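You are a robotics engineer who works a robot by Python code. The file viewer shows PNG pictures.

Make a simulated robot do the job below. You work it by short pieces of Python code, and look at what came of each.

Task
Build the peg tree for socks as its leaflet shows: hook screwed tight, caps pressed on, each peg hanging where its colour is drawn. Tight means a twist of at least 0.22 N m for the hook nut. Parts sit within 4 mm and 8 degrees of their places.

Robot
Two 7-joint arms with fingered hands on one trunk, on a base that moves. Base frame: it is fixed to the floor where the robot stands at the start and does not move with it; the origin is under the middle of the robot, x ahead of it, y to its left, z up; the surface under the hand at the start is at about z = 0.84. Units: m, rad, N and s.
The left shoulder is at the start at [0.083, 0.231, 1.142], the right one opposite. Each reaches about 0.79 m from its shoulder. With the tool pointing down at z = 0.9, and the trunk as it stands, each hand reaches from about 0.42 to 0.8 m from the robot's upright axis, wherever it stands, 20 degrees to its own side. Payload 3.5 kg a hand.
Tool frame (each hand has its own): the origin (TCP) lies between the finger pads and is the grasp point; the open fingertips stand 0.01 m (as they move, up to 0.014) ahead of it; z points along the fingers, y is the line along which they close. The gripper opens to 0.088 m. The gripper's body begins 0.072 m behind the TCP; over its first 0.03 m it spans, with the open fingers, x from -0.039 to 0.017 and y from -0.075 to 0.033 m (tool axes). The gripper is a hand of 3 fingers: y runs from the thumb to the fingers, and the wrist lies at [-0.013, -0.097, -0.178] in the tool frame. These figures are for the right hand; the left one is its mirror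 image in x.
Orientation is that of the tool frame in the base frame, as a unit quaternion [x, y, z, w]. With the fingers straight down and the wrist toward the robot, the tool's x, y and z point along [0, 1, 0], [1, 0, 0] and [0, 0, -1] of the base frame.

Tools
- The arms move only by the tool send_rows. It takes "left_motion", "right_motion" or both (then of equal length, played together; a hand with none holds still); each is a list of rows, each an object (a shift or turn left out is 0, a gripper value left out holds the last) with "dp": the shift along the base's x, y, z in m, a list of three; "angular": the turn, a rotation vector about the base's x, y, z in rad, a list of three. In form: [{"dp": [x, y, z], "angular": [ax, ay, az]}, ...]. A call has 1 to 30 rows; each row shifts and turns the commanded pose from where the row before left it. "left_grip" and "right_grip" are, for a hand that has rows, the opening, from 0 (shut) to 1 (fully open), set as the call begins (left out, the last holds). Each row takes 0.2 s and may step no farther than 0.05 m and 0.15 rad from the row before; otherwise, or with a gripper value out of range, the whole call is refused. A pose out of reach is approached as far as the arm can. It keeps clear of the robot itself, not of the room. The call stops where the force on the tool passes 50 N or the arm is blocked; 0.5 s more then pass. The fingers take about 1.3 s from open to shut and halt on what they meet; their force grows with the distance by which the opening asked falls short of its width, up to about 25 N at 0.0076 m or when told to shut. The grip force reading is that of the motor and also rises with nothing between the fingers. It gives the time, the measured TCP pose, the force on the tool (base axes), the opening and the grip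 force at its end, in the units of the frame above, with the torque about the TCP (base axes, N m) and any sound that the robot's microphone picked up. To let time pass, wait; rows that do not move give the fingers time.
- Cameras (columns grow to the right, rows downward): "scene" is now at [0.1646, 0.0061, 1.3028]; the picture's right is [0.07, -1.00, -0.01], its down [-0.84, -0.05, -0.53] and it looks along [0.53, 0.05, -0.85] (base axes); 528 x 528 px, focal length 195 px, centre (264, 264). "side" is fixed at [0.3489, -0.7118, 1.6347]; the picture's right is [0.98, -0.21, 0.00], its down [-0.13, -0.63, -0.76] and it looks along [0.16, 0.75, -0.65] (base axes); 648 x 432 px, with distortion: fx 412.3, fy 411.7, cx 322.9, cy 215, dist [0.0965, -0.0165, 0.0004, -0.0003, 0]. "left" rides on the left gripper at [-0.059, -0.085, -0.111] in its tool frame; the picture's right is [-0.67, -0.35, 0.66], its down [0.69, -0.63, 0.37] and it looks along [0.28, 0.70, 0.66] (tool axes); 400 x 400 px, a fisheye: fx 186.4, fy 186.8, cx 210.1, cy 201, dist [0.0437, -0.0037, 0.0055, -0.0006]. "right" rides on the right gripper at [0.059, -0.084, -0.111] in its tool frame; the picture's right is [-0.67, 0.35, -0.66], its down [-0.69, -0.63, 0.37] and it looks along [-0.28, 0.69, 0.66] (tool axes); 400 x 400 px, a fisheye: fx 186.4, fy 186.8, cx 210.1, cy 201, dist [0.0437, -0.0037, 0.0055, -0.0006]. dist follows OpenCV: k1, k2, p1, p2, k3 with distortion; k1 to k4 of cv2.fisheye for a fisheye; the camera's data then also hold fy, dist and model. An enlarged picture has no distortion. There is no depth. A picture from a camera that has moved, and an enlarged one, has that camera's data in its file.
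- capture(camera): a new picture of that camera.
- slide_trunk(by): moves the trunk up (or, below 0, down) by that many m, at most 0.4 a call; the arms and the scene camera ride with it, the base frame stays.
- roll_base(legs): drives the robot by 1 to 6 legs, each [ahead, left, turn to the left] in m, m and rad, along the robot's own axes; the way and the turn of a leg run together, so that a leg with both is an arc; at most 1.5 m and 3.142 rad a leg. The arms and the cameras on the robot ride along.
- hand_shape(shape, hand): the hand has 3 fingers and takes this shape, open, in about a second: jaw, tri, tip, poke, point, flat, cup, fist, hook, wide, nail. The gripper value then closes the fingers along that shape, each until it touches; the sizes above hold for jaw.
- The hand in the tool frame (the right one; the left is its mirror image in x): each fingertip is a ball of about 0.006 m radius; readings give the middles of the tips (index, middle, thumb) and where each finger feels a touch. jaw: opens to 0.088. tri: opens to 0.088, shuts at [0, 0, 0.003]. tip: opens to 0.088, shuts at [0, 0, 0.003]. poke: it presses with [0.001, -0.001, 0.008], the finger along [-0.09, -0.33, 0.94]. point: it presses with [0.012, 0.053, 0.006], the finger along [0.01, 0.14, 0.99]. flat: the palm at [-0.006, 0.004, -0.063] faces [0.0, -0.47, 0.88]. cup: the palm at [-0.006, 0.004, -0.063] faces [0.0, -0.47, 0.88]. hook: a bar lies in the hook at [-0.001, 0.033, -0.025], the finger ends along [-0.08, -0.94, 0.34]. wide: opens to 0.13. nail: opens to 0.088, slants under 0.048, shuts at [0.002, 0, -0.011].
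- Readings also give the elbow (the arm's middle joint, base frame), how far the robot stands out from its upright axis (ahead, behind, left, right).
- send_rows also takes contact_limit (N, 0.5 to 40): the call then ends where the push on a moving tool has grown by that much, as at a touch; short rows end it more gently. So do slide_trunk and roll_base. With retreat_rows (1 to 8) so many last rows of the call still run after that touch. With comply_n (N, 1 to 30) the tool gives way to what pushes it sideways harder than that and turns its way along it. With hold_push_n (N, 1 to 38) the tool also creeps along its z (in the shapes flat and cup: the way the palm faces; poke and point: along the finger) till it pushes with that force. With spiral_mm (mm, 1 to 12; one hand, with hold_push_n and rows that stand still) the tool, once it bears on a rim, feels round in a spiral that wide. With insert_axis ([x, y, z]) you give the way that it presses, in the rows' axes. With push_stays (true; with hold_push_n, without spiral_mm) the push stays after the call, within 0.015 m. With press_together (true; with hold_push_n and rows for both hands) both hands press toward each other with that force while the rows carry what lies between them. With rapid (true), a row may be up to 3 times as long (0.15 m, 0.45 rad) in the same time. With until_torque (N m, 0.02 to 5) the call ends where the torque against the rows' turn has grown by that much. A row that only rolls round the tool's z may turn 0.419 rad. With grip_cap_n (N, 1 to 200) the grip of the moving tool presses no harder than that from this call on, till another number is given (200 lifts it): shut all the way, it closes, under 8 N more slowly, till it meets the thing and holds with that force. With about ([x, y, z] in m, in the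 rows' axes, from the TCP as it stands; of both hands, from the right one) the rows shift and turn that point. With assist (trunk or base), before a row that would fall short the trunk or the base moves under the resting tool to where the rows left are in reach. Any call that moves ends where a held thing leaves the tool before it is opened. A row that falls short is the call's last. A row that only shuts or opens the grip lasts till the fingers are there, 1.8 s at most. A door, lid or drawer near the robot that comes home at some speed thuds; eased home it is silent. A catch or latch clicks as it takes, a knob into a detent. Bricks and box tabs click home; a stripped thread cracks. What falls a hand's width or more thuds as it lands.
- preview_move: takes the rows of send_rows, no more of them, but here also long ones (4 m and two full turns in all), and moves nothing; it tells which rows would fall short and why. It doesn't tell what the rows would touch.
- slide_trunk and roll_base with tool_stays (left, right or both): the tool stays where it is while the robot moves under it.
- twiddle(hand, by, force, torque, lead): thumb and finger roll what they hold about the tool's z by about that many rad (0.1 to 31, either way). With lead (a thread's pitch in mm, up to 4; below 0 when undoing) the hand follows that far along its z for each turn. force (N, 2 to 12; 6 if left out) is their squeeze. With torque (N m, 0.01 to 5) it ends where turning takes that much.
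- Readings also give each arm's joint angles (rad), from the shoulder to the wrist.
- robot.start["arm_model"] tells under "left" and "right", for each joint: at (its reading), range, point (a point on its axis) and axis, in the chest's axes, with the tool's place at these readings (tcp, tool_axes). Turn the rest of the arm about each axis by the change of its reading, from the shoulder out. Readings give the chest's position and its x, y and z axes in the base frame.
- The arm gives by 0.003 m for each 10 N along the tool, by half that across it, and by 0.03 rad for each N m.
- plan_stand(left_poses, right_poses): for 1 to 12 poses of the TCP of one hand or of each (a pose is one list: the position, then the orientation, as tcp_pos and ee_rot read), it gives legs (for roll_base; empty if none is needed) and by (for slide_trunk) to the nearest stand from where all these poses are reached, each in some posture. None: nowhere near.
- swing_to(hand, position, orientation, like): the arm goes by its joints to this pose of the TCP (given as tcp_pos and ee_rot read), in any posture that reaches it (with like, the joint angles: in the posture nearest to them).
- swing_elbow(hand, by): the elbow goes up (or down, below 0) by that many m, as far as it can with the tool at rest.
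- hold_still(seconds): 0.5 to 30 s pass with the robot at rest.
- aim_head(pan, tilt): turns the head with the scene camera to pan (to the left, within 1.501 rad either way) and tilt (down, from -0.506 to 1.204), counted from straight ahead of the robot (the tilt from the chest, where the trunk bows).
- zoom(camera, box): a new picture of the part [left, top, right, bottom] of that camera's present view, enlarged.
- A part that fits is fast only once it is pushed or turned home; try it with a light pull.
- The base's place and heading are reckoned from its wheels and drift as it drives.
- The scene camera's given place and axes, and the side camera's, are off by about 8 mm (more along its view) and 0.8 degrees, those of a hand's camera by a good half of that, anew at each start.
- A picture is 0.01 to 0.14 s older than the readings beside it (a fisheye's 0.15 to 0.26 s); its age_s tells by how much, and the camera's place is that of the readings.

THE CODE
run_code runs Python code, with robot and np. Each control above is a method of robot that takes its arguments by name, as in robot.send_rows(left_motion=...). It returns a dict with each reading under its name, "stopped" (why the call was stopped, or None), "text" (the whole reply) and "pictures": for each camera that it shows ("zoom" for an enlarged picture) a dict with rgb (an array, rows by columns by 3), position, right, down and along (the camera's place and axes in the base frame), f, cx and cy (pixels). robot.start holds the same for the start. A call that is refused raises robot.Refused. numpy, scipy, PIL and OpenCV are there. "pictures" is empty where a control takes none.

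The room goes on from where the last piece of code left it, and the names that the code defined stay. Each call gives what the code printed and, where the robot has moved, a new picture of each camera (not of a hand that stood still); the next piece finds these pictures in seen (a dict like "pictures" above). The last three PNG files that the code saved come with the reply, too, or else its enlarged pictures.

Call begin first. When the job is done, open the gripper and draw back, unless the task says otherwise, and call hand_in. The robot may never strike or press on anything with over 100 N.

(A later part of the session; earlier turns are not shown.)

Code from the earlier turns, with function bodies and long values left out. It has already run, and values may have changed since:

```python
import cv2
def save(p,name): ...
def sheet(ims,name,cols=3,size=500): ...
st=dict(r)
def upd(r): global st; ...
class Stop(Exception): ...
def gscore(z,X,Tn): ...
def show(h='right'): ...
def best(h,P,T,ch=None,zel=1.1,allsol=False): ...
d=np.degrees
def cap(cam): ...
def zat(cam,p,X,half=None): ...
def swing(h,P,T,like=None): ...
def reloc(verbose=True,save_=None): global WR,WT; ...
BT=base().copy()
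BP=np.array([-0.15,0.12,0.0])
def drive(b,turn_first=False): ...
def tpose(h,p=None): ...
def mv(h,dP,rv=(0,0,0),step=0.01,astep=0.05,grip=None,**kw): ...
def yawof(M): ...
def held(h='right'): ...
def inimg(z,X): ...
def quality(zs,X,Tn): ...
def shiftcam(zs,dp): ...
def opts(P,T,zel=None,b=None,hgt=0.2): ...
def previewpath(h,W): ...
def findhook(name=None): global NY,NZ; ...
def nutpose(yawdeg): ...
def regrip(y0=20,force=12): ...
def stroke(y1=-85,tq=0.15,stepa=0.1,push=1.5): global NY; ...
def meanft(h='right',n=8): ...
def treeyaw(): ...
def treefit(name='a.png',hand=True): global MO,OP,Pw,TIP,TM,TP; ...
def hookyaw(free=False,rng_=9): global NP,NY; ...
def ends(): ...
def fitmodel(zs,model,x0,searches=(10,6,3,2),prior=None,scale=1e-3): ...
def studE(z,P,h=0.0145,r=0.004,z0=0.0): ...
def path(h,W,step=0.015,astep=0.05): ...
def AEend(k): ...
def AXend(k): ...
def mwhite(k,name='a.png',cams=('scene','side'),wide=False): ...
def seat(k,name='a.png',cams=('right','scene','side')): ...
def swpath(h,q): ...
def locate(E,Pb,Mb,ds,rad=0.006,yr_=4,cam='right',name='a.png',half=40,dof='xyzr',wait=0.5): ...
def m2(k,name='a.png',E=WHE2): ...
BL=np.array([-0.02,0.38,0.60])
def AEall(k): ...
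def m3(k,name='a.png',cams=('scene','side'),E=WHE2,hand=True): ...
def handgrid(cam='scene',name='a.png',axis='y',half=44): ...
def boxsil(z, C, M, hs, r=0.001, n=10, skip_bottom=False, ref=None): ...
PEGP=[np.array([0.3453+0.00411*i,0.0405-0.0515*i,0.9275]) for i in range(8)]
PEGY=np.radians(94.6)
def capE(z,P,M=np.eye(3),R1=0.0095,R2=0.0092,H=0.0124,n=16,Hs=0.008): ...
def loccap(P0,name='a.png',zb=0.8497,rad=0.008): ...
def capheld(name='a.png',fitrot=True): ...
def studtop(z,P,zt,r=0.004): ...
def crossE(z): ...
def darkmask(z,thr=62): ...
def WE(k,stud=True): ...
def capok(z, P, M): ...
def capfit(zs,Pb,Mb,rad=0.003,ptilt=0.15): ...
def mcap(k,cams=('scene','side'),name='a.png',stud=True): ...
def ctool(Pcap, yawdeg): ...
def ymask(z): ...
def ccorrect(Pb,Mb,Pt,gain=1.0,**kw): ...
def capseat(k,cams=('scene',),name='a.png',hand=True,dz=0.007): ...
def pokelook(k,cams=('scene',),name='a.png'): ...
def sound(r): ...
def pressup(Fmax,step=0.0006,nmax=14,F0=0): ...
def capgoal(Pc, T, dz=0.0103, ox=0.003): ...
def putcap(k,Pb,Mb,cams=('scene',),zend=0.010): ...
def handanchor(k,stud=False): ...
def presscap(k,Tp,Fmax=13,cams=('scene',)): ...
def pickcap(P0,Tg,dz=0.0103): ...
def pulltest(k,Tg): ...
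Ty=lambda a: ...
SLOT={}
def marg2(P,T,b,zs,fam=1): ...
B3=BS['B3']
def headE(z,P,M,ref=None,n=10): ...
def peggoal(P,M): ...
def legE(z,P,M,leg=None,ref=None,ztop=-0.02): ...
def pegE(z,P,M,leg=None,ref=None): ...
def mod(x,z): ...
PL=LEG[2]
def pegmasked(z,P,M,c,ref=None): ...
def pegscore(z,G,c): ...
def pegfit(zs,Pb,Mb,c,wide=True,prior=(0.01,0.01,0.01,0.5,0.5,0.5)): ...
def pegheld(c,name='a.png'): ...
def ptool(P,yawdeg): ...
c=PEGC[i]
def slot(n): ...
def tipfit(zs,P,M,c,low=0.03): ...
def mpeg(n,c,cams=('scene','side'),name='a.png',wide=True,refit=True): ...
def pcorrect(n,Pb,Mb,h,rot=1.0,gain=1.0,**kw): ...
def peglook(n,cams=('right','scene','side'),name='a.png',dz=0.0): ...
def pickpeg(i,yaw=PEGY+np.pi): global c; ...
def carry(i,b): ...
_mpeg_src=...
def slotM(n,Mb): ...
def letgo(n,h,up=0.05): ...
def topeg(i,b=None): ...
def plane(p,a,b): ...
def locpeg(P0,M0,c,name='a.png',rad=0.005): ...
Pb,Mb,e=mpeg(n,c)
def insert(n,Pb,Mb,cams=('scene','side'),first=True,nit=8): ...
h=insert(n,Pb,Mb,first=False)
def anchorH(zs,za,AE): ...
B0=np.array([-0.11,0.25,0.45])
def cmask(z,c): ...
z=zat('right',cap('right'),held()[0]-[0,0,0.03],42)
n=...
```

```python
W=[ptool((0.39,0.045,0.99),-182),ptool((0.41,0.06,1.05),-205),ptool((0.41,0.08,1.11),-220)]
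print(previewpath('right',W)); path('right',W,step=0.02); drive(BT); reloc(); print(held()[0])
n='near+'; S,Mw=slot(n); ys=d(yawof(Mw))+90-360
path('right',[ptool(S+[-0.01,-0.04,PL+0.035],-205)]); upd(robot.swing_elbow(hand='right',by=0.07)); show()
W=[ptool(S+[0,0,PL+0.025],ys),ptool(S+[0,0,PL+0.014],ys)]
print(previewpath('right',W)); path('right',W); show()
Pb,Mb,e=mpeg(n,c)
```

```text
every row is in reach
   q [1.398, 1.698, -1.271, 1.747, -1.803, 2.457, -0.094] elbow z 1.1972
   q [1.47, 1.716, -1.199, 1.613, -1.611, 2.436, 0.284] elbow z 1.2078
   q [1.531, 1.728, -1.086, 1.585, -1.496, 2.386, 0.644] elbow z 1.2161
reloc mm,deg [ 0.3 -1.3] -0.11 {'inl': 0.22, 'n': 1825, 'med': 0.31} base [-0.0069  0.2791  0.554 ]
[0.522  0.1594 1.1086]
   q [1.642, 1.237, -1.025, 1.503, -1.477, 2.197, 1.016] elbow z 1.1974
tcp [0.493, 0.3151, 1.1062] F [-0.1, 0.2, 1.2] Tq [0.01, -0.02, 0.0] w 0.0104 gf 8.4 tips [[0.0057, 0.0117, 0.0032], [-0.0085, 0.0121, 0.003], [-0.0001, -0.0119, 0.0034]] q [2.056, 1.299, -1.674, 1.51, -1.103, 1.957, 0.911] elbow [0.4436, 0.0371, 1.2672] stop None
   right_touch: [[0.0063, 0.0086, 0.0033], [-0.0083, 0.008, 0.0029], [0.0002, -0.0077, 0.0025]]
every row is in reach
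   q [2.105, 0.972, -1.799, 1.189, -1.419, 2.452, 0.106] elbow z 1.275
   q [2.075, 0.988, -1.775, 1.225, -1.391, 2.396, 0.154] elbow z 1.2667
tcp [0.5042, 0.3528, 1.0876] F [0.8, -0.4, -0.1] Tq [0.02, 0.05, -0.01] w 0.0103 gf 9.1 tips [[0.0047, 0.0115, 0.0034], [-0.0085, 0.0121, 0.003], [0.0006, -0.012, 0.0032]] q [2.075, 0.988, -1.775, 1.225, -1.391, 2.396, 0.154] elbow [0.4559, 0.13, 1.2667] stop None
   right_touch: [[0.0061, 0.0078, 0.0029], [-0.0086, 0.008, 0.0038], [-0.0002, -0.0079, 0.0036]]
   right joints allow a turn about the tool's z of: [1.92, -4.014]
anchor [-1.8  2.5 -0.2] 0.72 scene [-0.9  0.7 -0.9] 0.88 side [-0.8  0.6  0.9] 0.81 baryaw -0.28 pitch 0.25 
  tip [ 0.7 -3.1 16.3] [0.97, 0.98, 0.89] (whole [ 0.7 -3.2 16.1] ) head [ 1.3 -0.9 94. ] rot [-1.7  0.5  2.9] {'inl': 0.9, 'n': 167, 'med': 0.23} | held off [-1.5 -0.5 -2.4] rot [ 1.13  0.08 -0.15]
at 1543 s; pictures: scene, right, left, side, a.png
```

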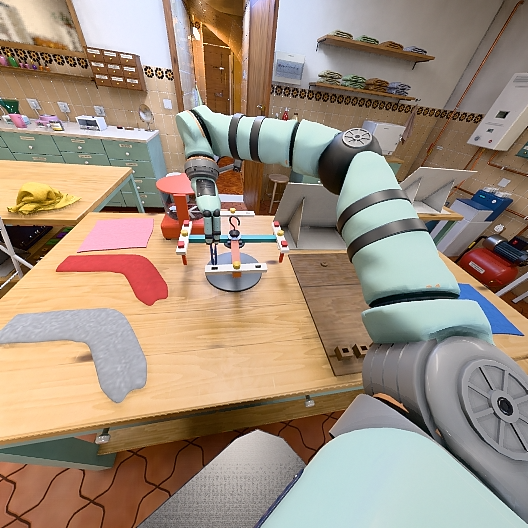

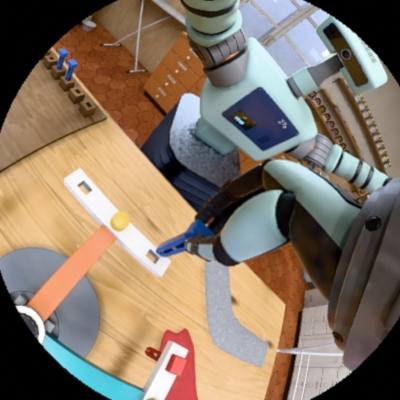

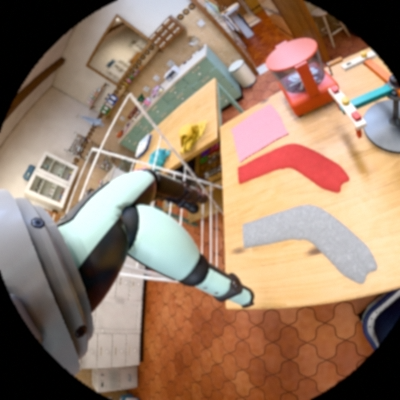

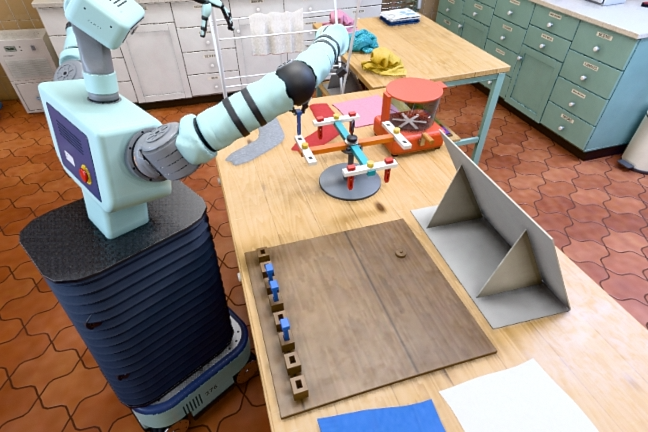

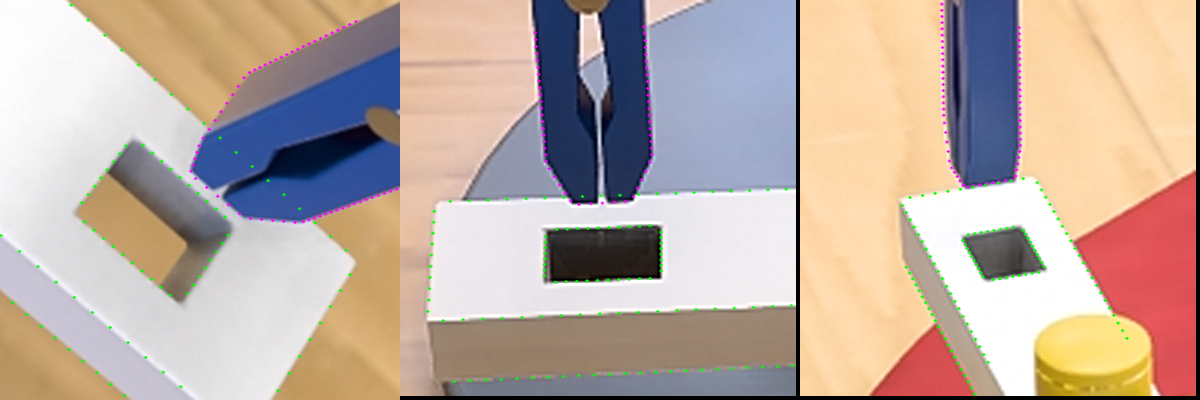

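```python
h=insert(n,Pb,Mb); show()
```

```text
anchor [-1.7  1.   0.1] 0.82 scene [-0.8  0.8 -0.8] 0.91 side [-0.8  0.5  0.7] 0.93 baryaw -0.12 pitch 0.21 
  tip [-0.5  0.1  3.5] [0.98, 1.0, 0.98] (whole [-0.5  0.1  3.5] ) head [-0.4  1.  81.3] rot [-0.6  0.  -1.2] {'inl': 0.94, 'n': 184, 'med': 0.28} | held off [-1.7 -0.4 -2. ] rot [ 0.84  0.11 -2.59]
None [ -1.5  -2.2 -15.4] [0.3, -0.4, 0.2]
None [  0.6  -0.5 -67.5] [0.1, -0.4, -0.4] head 13.9
tcp [0.5085, 0.3547, 1.0077] F [0.7, -0.1, -0.9] Tq [-0.01, -0.01, 0.0] w 0.0111 gf 9.1 tips [[0.0047, 0.0115, 0.0034], [-0.0085, 0.0121, 0.003], [0.0012, -0.0119, 0.0033]] q [1.911, 0.991, -1.719, 1.314, -1.339, 2.128, 0.339] elbow [0.4718, 0.1237, 1.227] stop None
   left_mean force: [-0.08, 0.06, 0.35]
   right_mean force: [0.06, 0.02, -0.23]
   right_touch: [[0.0063, 0.0077, 0.0035], [-0.0095, 0.0065, 0.0026], [0.0001, -0.007, 0.0036]]
at 1554 s; pictures: scene, right, side, a.png, b.png
```

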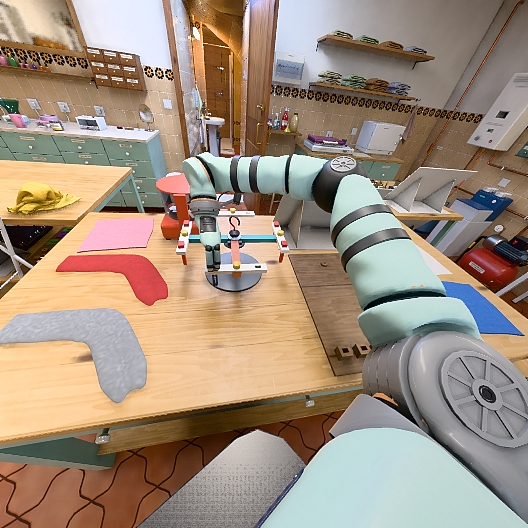

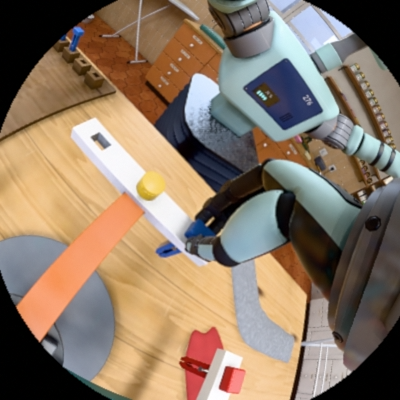

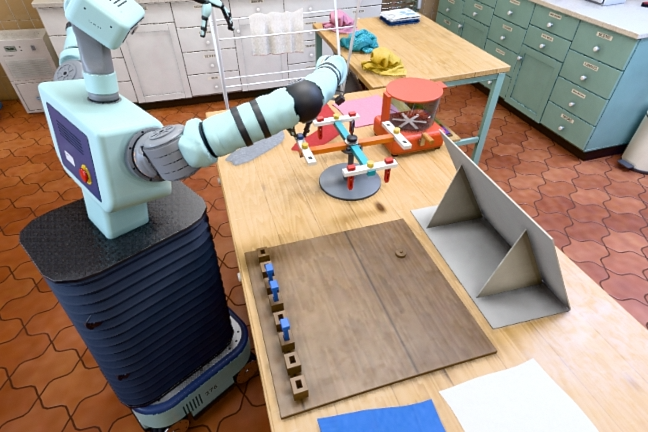

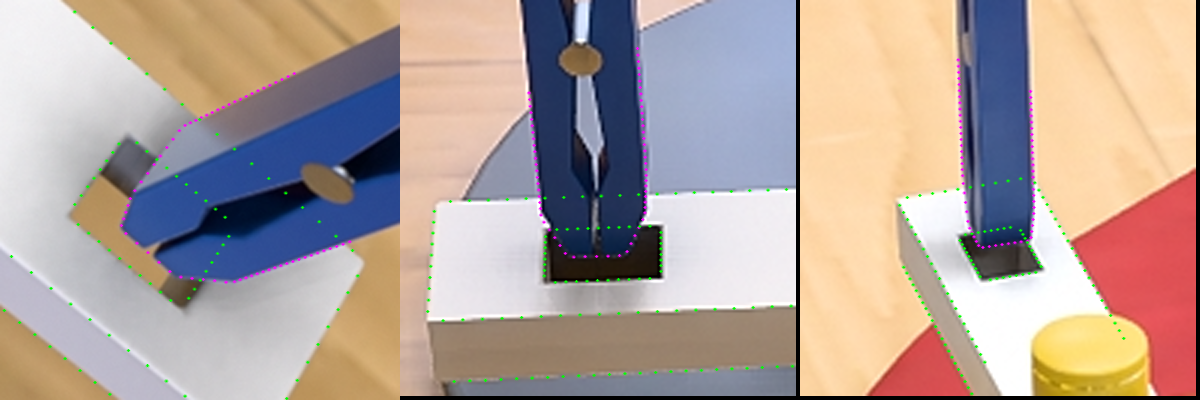

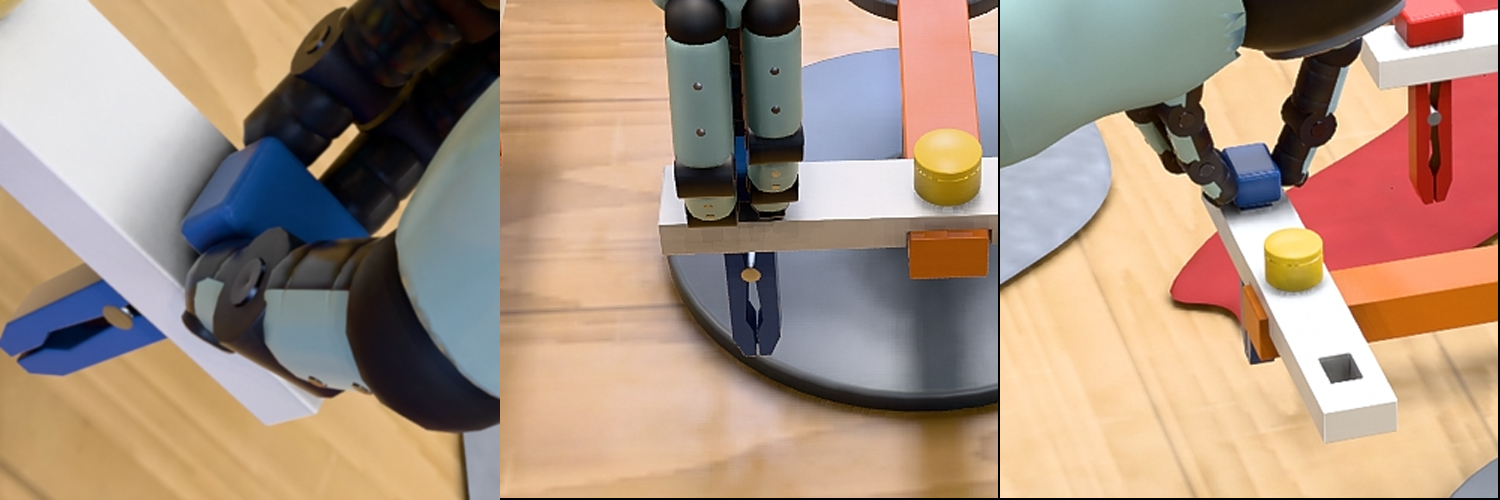

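```python
letgo(n,h); save(np.array(__import__('PIL.Image').Image.open('a.png')),'c.png')
path('right',[((0.50,0.30,1.08),Ty(-195)),((0.51,0.10,1.07),Ty(-210))],step=0.02)
topeg(2,B3); pickpeg(2)
```

```text
None
   q [2.03, 1.342, -1.698, 1.571, -1.203, 2.014, 0.75] elbow z 1.2578
   q [1.979, 1.906, -1.726, 1.698, -1.473, 2.267, 0.511] elbow z 1.2282
reloc mm,deg [-0.5 -0.6] -0.04 {'inl': 0.3, 'n': 2496, 'med': 0.32} base [-0.0998  0.2718  0.5006]
every row is in reach
   q [1.778, 2.028, -1.798, 1.677, -1.787, 2.407, -0.173] elbow z 1.2208
   q [1.684, 2.115, -1.784, 1.908, -1.934, 2.372, -0.398] elbow z 1.2191
peg at [ 0.3531 -0.0629  0.9275] q 0.8
peg at [ 0.3548 -0.0619  0.9275] q 0.5
peg at [ 0.3531 -0.0629  0.9275] q 0.65
(array([-0.3,  1.1, -2.8]), array([-0.11,  0.03,  0.11]))
None (array([ 2. ,  0.6, -0.5]), array([-0.04, -0.15,  0.08]))
(5.4 12.4 2.6) (-8.9 12.3 3.2) (0.1 -11.9 2.0) gf 9.5 [0.26, -0.17, -0.05]
peg held off [-1.9  0.9 -1.8] rot [ 0.55  0.37 -1.09] {'inl': 0.99, 'n': 72, 'med': 0.21}
at 1583 s; pictures: scene, right, left, side, c.png, a.png, b.png
```

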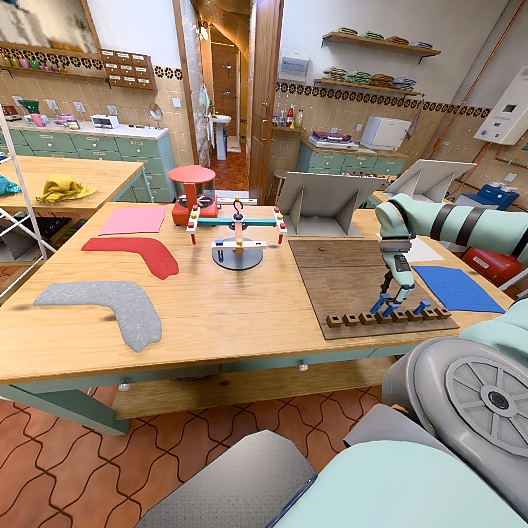

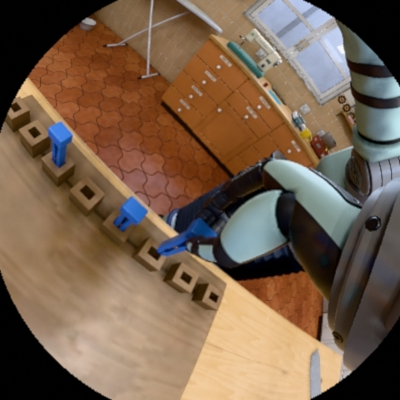

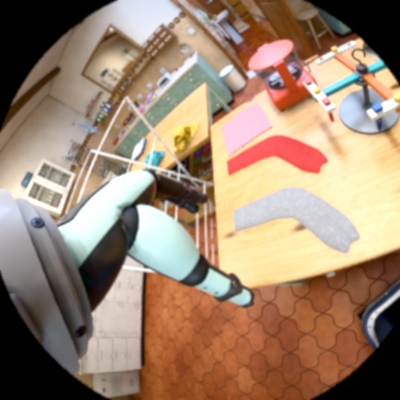

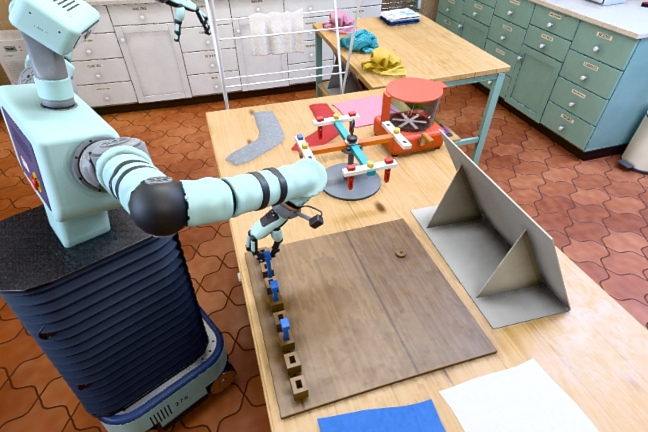

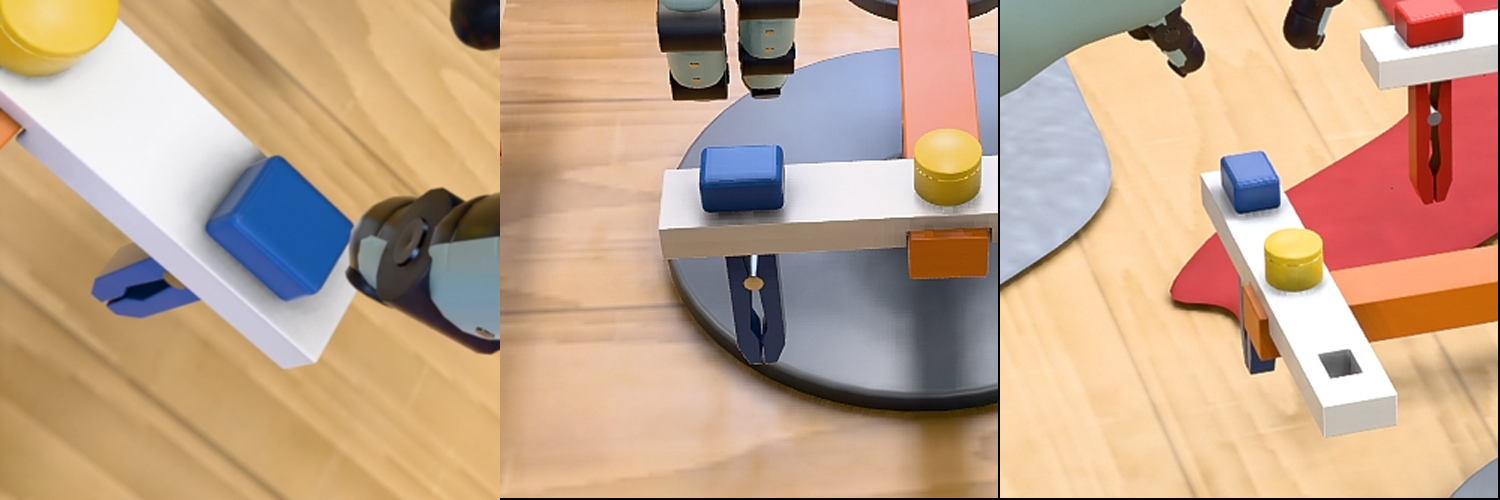

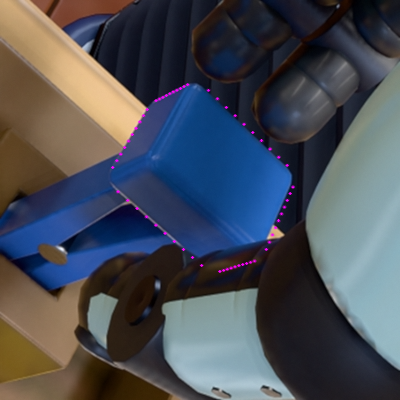

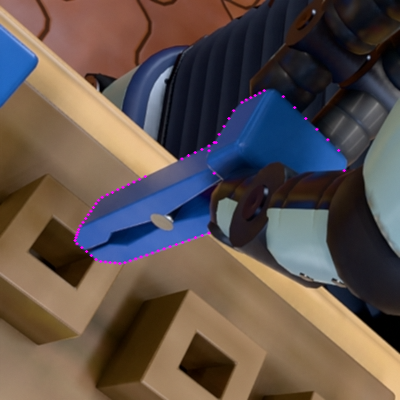

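```python
W=[ptool((0.40,-0.058,0.98),-182),ptool((0.42,0.0,1.04),-207),ptool((0.41,0.08,1.11),-222)]
print(previewpath('right',W)); path('right',W,step=0.02); drive(BT); reloc(); print(held()[0])
n='near-'; S,Mw=slot(n); ys=d(yawof(Mw))+90-360
path('right',[ptool(S+[-0.01,-0.01,PL+0.035],-210)]); upd(robot.swing_elbow(hand='right',by=1.285-st['right_elbow'][2])); show()
W=[ptool(S+[0,0,PL+0.022],ys),ptool(S+[0,0,PL+0.014],ys)]
print(previewpath('right',W)); path('right',W); show()
Pb,Mb,e=mpeg(n,c)
```

```text
every row is in reach
   q [1.672, 1.979, -1.761, 1.665, -1.932, 2.45, -0.456] elbow z 1.2199
   q [1.752, 1.946, -1.649, 1.587, -1.696, 2.466, 0.049] elbow z 1.2218
   q [1.868, 1.909, -1.489, 1.681, -1.421, 2.281, 0.71] elbow z 1.2322
reloc mm,deg [-0.1 -0.7] -0.06 {'inl': 0.23, 'n': 1979, 'med': 0.3} base [-0.0072  0.2636  0.5536]
[0.5089 0.1064 1.1108]
   q [1.852, 1.508, -1.403, 1.618, -1.285, 2.061, 0.977] elbow z 1.2372
tcp [0.5013, 0.2367, 1.1035] F [-0.4, 0.4, 0.2] Tq [-0.02, -0.02, -0.02] w 0.0103 gf 9.8 tips [[0.0054, 0.0124, 0.0026], [-0.0087, 0.0131, 0.0038], [0.0003, -0.0117, 0.003]] q [2.269, 1.487, -1.976, 1.614, -1.075, 1.922, 0.887] elbow [0.4106, -0.0283, 1.2808] stop None
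   right_touch: [[0.0045, 0.008, 0.0031], [-0.0085, 0.0079, 0.0041], [0.0007, -0.0074, 0.0034]]
every row is in reach
   q [2.244, 1.262, -2.019, 1.449, -1.382, 2.351, 0.079] elbow z 1.2908
   q [2.257, 1.251, -2.054, 1.459, -1.337, 2.311, 0.094] elbow z 1.2917
tcp [0.5129, 0.2459, 1.0855] F [0.1, 0.5, 0.1] Tq [-0.01, 0.0, 0.0] w 0.0109 gf 9.0 tips [[0.0054, 0.0124, 0.0026], [-0.0088, 0.0122, 0.004], [0.0003, -0.0117, 0.003]] q [2.257, 1.251, -2.054, 1.459, -1.337, 2.311, 0.094] elbow [0.4304, 0.041, 1.2917] stop None
   right_touch: [[0.0059, 0.0088, 0.003], [-0.0091, 0.0078, 0.0043], [-0.0003, -0.0088, 0.0032]]
   right joints allow a turn about the tool's z of: [2.094, -3.84]
anchor [0.2 1.6 2.1] 0.32 scene [-0.9  1.3 -1.2] 0.9 side [-0.1 -0.3 -0.5] 0.75 baryaw -0.21 pitch -0.13 
  tip [ 0.1  0.2 13.4] [0.98, 0.98, 0.78] (whole [-0.1  0.1 13.1] ) head [-2.1  0.2 91.1] rot [ 0.  -1.6  2.2] {'inl': 0.88, 'n': 181, 'med': 0.28} | held off [-2.3  1.1  0.3] rot [ 0.83 -1.34  0.93]
at 1600 s; pictures: scene, right, left, side, a.png
```

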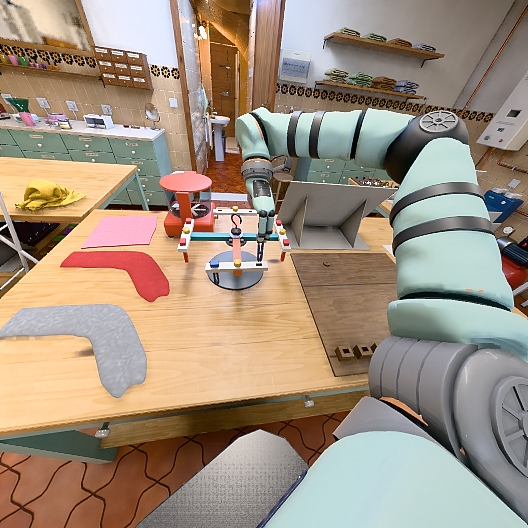

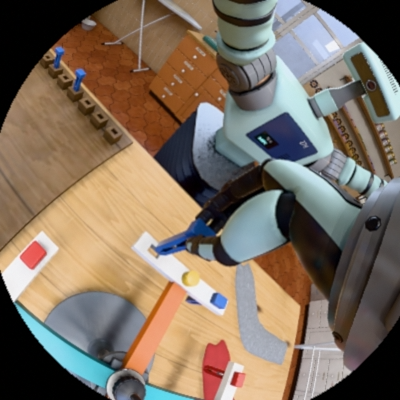

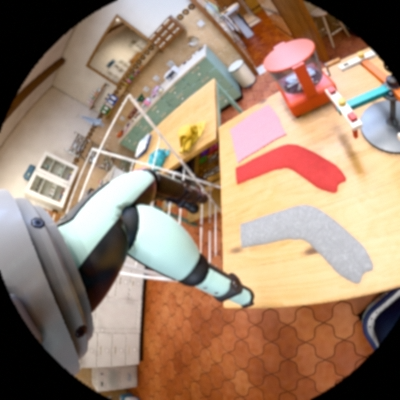

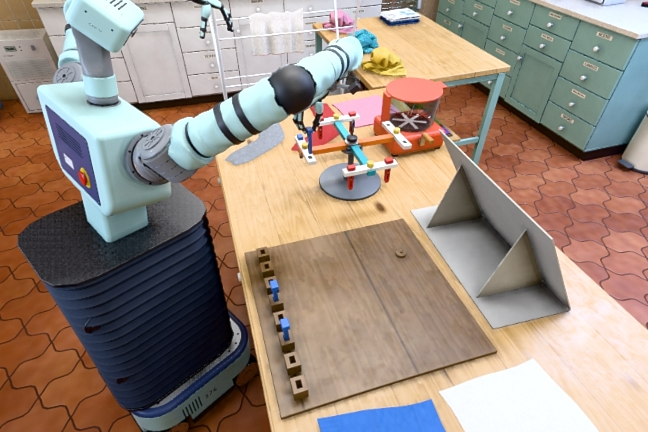

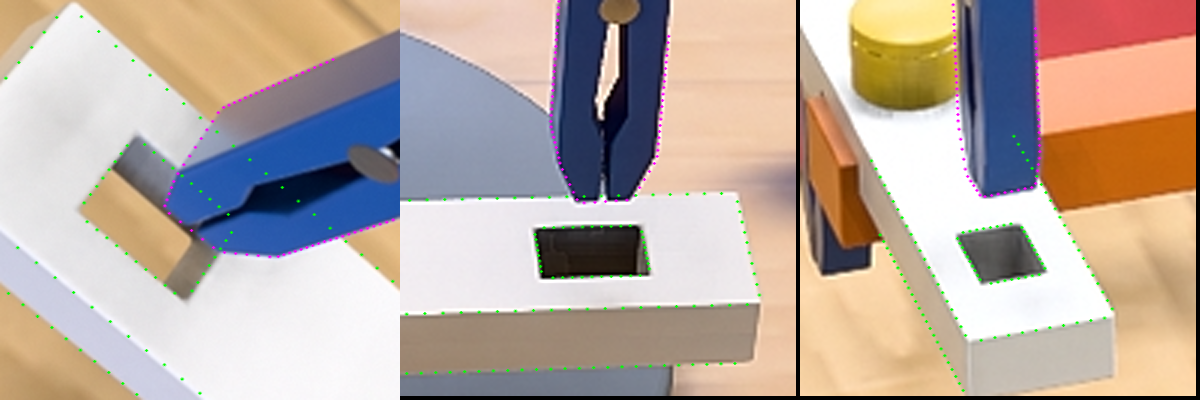

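```python
h=insert(n,Pb,Mb); show()
```

```text
anchor [0.7 0.9 2.1] 0.36 scene [-0.9  1.4 -1.2] 0.89 side [-0.2 -0.2 -0.4] 0.83 baryaw -0.25 pitch -0.36 
  tip [-1.9  1.4  5.7] [0.98, 0.95, 0.98] (whole [-2.1  1.3  5.4] ) head [ 0.4  0.8 83.4] rot [ 0.4  1.7 -0.5] {'inl': 0.89, 'n': 173, 'med': 0.4} | held off [-2.   1.3  0. ] rot [ 1.19  0.94 -0.66]
anchor [0.8 0.7 1.5] 0.38 scene [-0.9  1.3 -1.2] 0.89 side [-0.4 -0.1 -0.3] 0.78 baryaw -0.13 pitch -0.54 
  tip [-0.6  1.   4.5] [0.98, 0.97, 0.98] (whole [-0.7  0.9  4.6] ) head [ 1.5  0.1 82.2] rot [ 0.7  1.6 -0.6] {'inl': 0.95, 'n': 183, 'med': 0.25} | held off [-1.8  1.1 -1. ] rot [ 1.42  0.83 -0.81]
anchor [0.8 0.8 1.5] 0.44 scene [-0.8  1.1 -1.1] 0.87 side [-0.5  0.  -0.1] 0.8 baryaw -0.10 pitch -0.69 
  tip [-0.1  0.3  5. ] [0.98, 0.95, 0.9] (whole [-0.2  0.3  5. ] ) head [ 1.9 -0.6 82.7] rot [ 0.7  1.5 -0.9] {'inl': 0.92, 'n': 184, 'med': 0.44} | held off [-1.8  1.  -1.3] rot [ 1.39  0.8  -1.29]
None [  0.8   0.6 -17.3] [1.3, 0.4, 0.1]
None [ -1.6   0.8 -68.3] [0.0, 0.9, -0.4] head 14.5
tcp [0.5108, 0.242, 1.0085] F [-0.4, -0.2, -0.6] Tq [-0.01, 0.03, -0.01] w 0.0122 gf 9.2 tips [[0.0054, 0.0124, 0.0026], [-0.0085, 0.012, 0.0037], [0.0002, -0.012, 0.0016]] q [2.082, 1.285, -2.007, 1.562, -1.253, 2.03, 0.246] elbow [0.4432, 0.0294, 1.261] stop None
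   left_mean force: [0.11, 0.0, 0.12]
   right_mean force: [0.03, 0.2, -0.06]
   right_touch: [[0.0049, 0.0084, 0.003], [-0.0086, 0.0075, 0.003], [-0.0001, -0.0081, 0.0029]]
at 1614 s; pictures: scene, right, side, a.png, b.png
```

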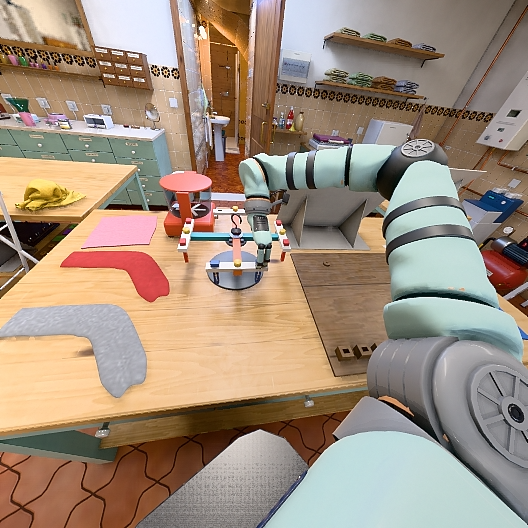

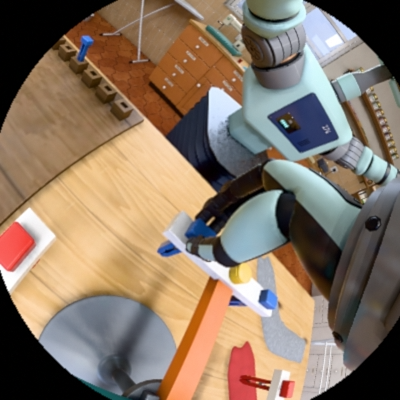

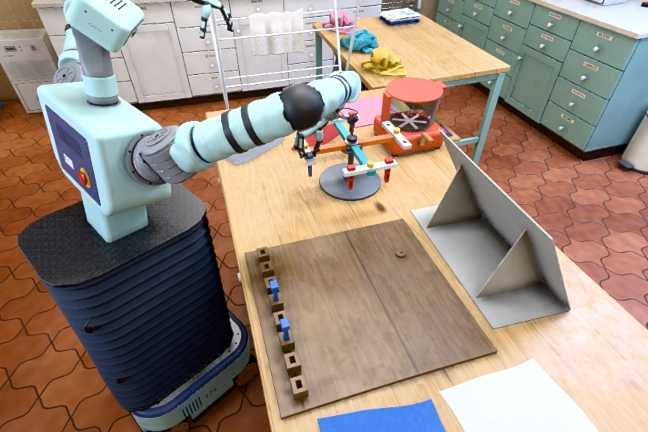

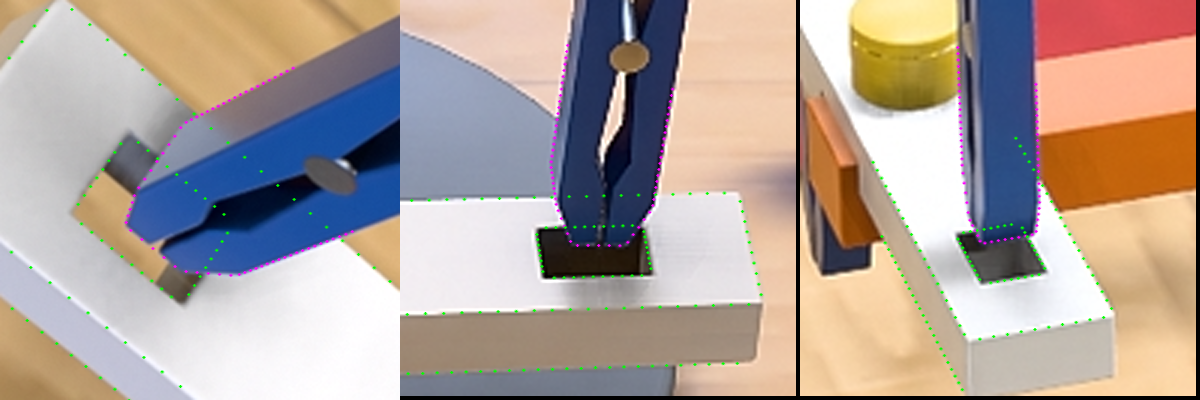

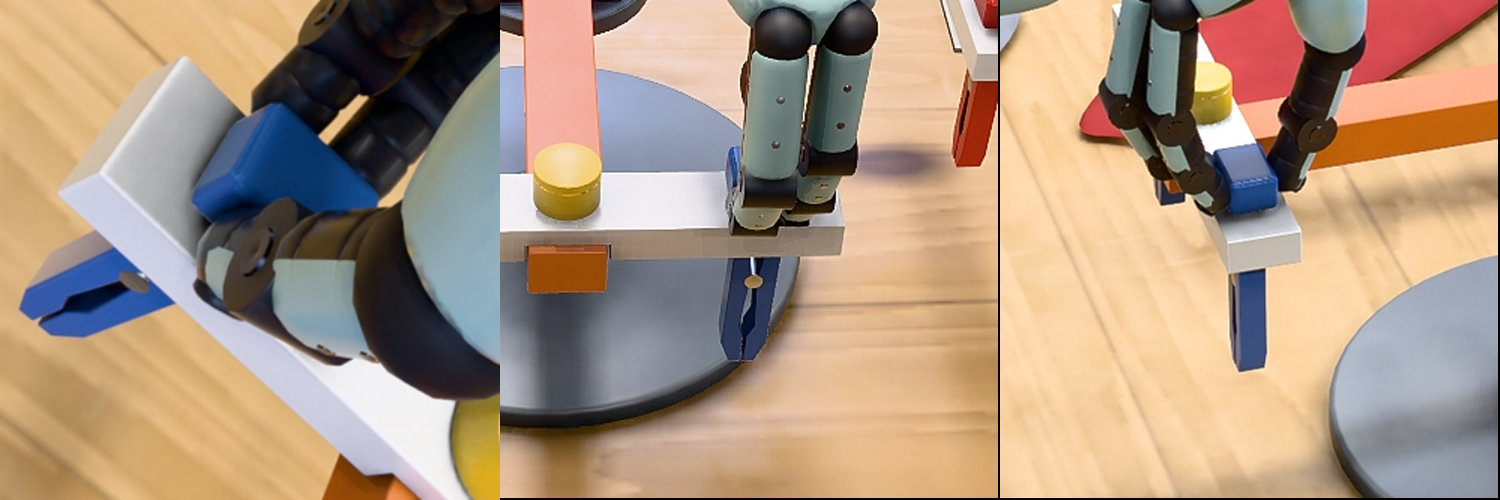

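```python
letgo(n,h)
BS={'BT':BT,'BL':BL,'a':np.array([0.0,0.32,0.6]),'b':np.array([-0.005,0.36,0.7]),'c':np.array([-0.005,0.38,0.5]),'d':np.array([0.0,0.28,0.75])}
print(list(BS),[round(0.3246-0.9963*b[0]-0.0855*b[1]-0.273,3) for b in BS.values()])
for n in('far+','far-'):
    for fam in(-1,1): print(n,fam,[round(marg2(SLOT[n][0],Ty(5.8),b,(1.005,1.105),fam),2) for b in BS.values()])
BS2={'BP':BP,'e':np.array([-0.22,0.12,0.0]),'f':np.array([-0.25,0.10,0.2]),'g':np.array([-0.28,0.2,0.2]),'h':np.array([-0.25,0.0,0.3])}
print(list(BS2))
for i in(3,5): print(i,[round(marg2(PEGP[i],Ty(4.6),b,(0.925,1.0),-1),2) for b in BS2.values()])
```

```text
None
['BT', 'BL', 'a', 'b', 'c', 'd'] [np.float64(0.035), np.float64(0.039), np.float64(0.024), np.float64(0.026), np.float64(0.024), np.float64(0.028)]
far+ -1 [-9, 0.53, 0.54, 0.56, 0.52, 0.56]
far+ 1 [-9, 0.14, 0.25, 0.27, 0.14, 0.34]
far- -1 [0.52, 0.51, 0.55, 0.51, 0.52, 0.54]
far- 1 [0.12, -9, 0.15, 0.09, -9, 0.23]
['BP', 'e', 'f', 'g', 'h']
3 [0.36, 0.66, 0.6, 0.58, 0.53]
5 [0.49, 0.61, 0.56, 0.49, 0.56]
at 1618 s; pictures: scene, right, side, a.png
```

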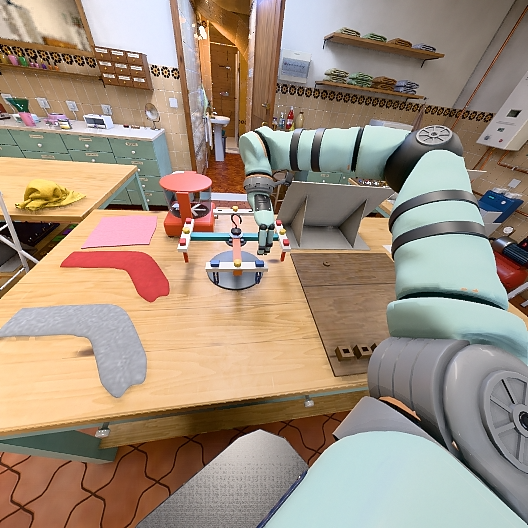

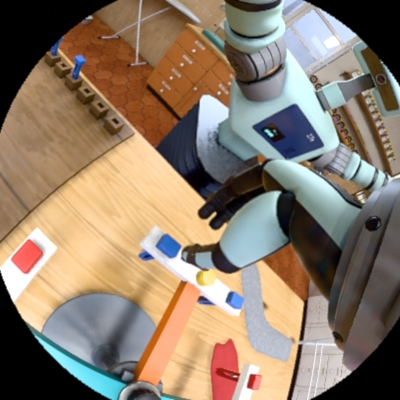

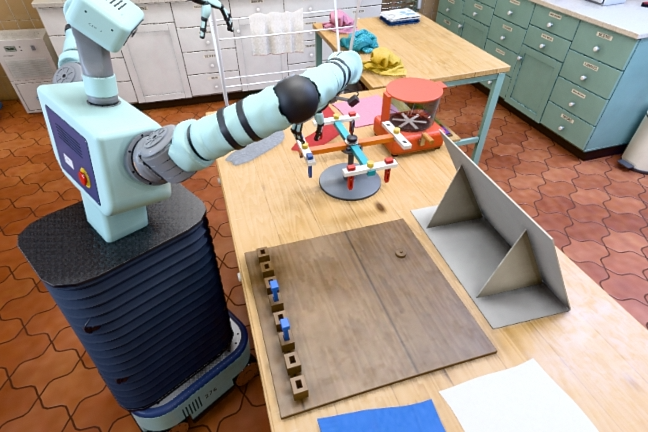

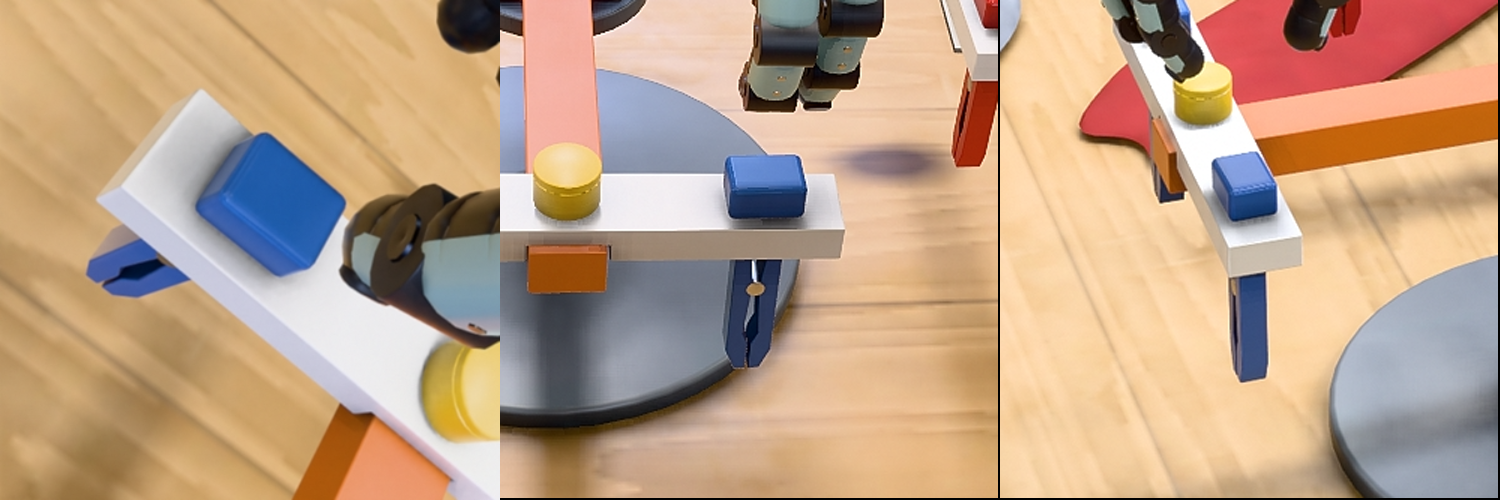

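```python
path('right',[((0.50,0.20,1.09),Ty(-200)),((0.52,0.10,1.14),Ty(-230))],step=0.02)
BF=np.array([-0.24,0.11,0.15]); drive(BF); reloc(); show()
Pt=np.array([0.36,-0.12,1.16]); opts(Pt,Ty(4.6),zel=1.15)
sol=[o for o in best('right',Pt,Ty(4.6),zel=1.15,allsol=True) if o[1][5]<0 and o[1][2]<0][0]; print(sol); swpath('right',sol[1])
```

```text
q [2.265, 1.606, -1.99, 1.689, -1.229, 2.077, 0.642] elbow z 1.2723
   q [2.353, 1.918, -1.909, 1.593, -1.436, 2.264, 0.89] elbow z 1.2382
reloc mm,deg [-1.9  2.6] 0.18 {'inl': 0.28, 'n': 2349, 'med': 0.48} base [-0.231   0.1193  0.1495]
tcp [0.1695, -0.2536, 1.1387] F [-0.4, -0.9, 0.3] Tq [0.0, 0.0, -0.01] w 0.0244 gf 0.0 tips [[0.0052, 0.0191, 0.0029], [-0.0085, 0.02, 0.0029], [0.0002, -0.0206, 0.002]] q [2.353, 1.92, -1.909, 1.593, -1.438, 2.265, 0.888] elbow [-0.0693, -0.3784, 1.2346] stop None
   left_mean force: [-0.55, -0.17, -0.32]
   right_mean force: [-0.04, 0.45, 0.01]
   0.81 [ 1.92  1.51 -1.29  1.7   2.02 -1.62  1.21] [ 0.06 -0.32  1.25]
   0.19 [-0.67  2.37  1.12  1.52  2.17 -1.32  1.01] [ 0.02 -0.29  1.3 ]
   0.18 [ 2.3   1.52 -1.79  1.71 -1.9   1.42 -2.82] [ 0.04 -0.31  1.29]
   0.02 [ 1.35  1.22 -0.38  1.68 -2.75  2.23  2.98] [ 0.11 -0.3   1.15]
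(0.8083591181497678, array([ 1.9233,  1.5126, -1.2893,  1.7049,  2.0202, -1.6219,  1.215 ]), array([ 0.0598, -0.3222,  1.2503]))
[ 0.185 -0.248  1.141] toolz [-0.  0. -1.] elbow [-0.05 -0.38  1.24]
[ 0.261 -0.157  1.194] toolz [ 0.4   0.35 -0.84] elbow [-0.03 -0.37  1.25]
[ 0.327 -0.091  1.291] toolz [ 0.67  0.55 -0.5 ] elbow [-0.01 -0.36  1.25]
[ 0.392 -0.09   1.362] toolz [ 0.83  0.46 -0.3 ] elbow [ 0.01 -0.35  1.26]
[ 0.444 -0.12   1.344] toolz [ 0.84  0.26 -0.47] elbow [ 0.02 -0.34  1.26]
[ 0.439 -0.13   1.25 ] toolz [ 0.55  0.13 -0.83] elbow [ 0.04 -0.33  1.26]
[ 0.36 -0.12  1.16] toolz [-0. -0. -1.] elbow [ 0.06 -0.32  1.25]
at 1628 s; pictures: scene, right, left, side, 4111_zoom.png, 4112_zoom.png, 4113_zoom.png
```

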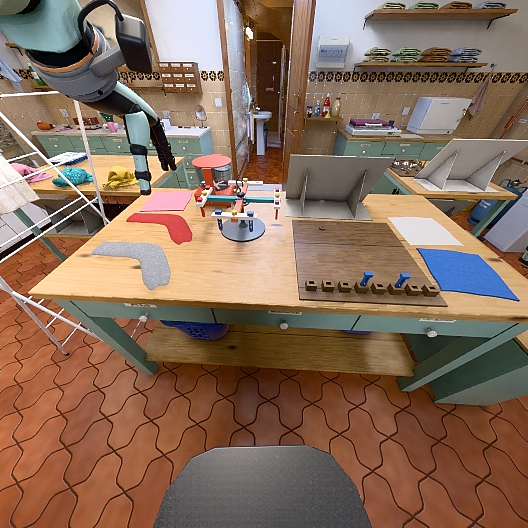

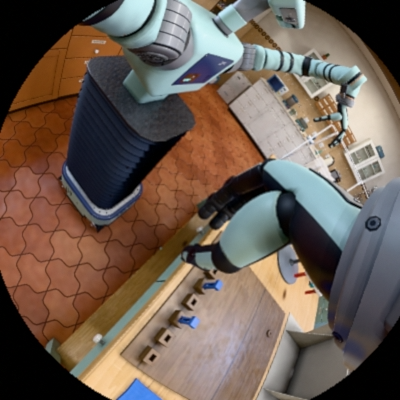

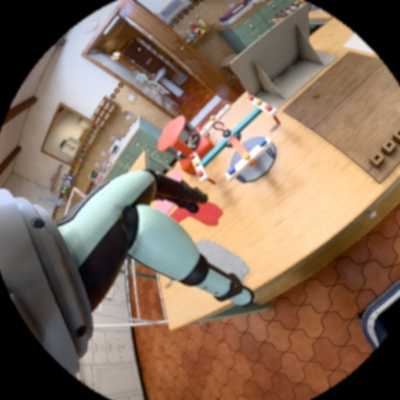

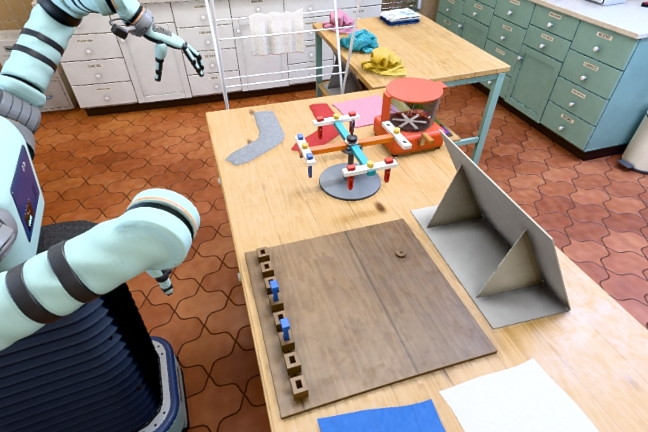

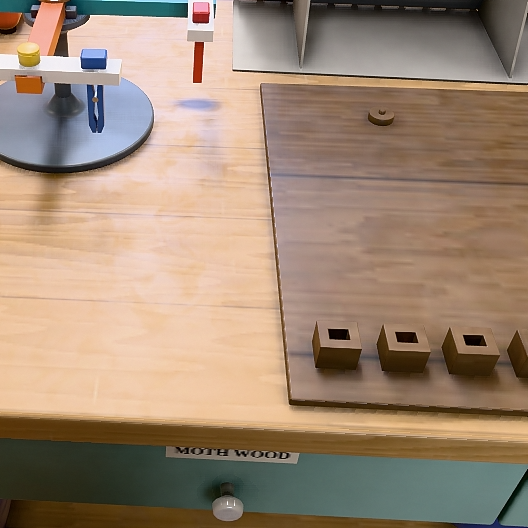

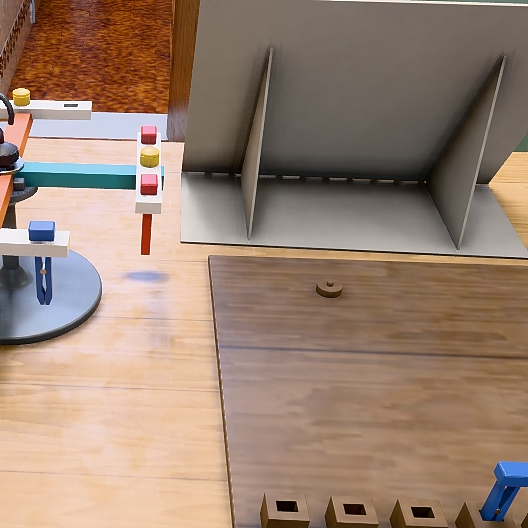

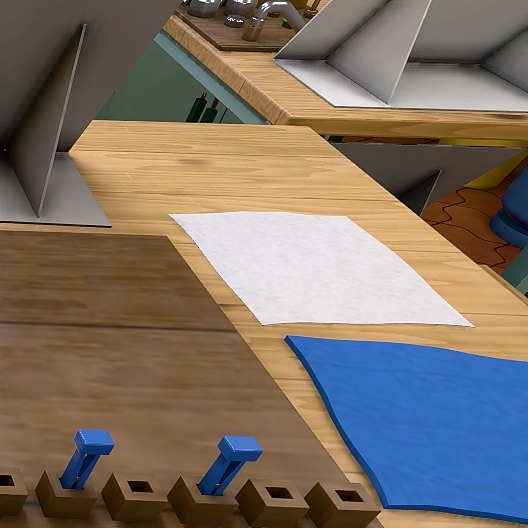

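```python
swing('right',Pt,Ty(4.6),sol[1]); show()
assert st['right_joint angles'][5]<0
W=[(PEGP[3]+[0,0,0.09],Ty(4.6)),(PEGP[3]+[0,0,0.04],Ty(4.6))]
print(previewpath('right',W)); path('right',W,step=0.02)
pickpeg(3,PEGY)
```

```text
tcp [0.3439, -0.1301, 1.1599] F [-0.4, -0.7, 0.0] Tq [0.01, -0.01, 0.0] w 0.0243 gf 0.0 tips [[0.0052, 0.0191, 0.0029], [-0.0085, 0.02, 0.0029], [0.0002, -0.0206, 0.002]] q [1.927, 1.529, -1.272, 1.721, 2.033, -1.639, 1.223] elbow [0.0356, -0.3232, 1.2504] stop None
every row is in reach
   q [1.625, 1.557, -1.326, 1.95, 1.649, -1.288, 1.321] elbow z 1.2085
   q [1.518, 1.531, -1.351, 1.967, 1.494, -1.185, 1.363] elbow z 1.1914
peg at [ 0.3592 -0.1147  0.9275] q 0.8
peg at [ 0.3582 -0.1137  0.9275] q 0.53
peg at [ 0.3575 -0.1134  0.9275] q 0.45
(array([2. , 0.6, 0.1]), array([-0.42,  0.01,  0.13]))
None (array([ 0.1, -0.4,  1.5]), array([ 0.2 ,  0.11, -0.39]))
(5.1 11.3 3.7) (-8.7 11.8 2.3) (-0.5 -11.9 2.4) gf 9.4 [-0.21, 0.25, -0.11]
peg held off [-2.3  1.   0.3] rot [1.53 0.34 1.3 ] {'inl': 0.96, 'n': 67, 'med': 0.13}
at 1648 s; pictures: scene, right, side, a.png, b.png
```

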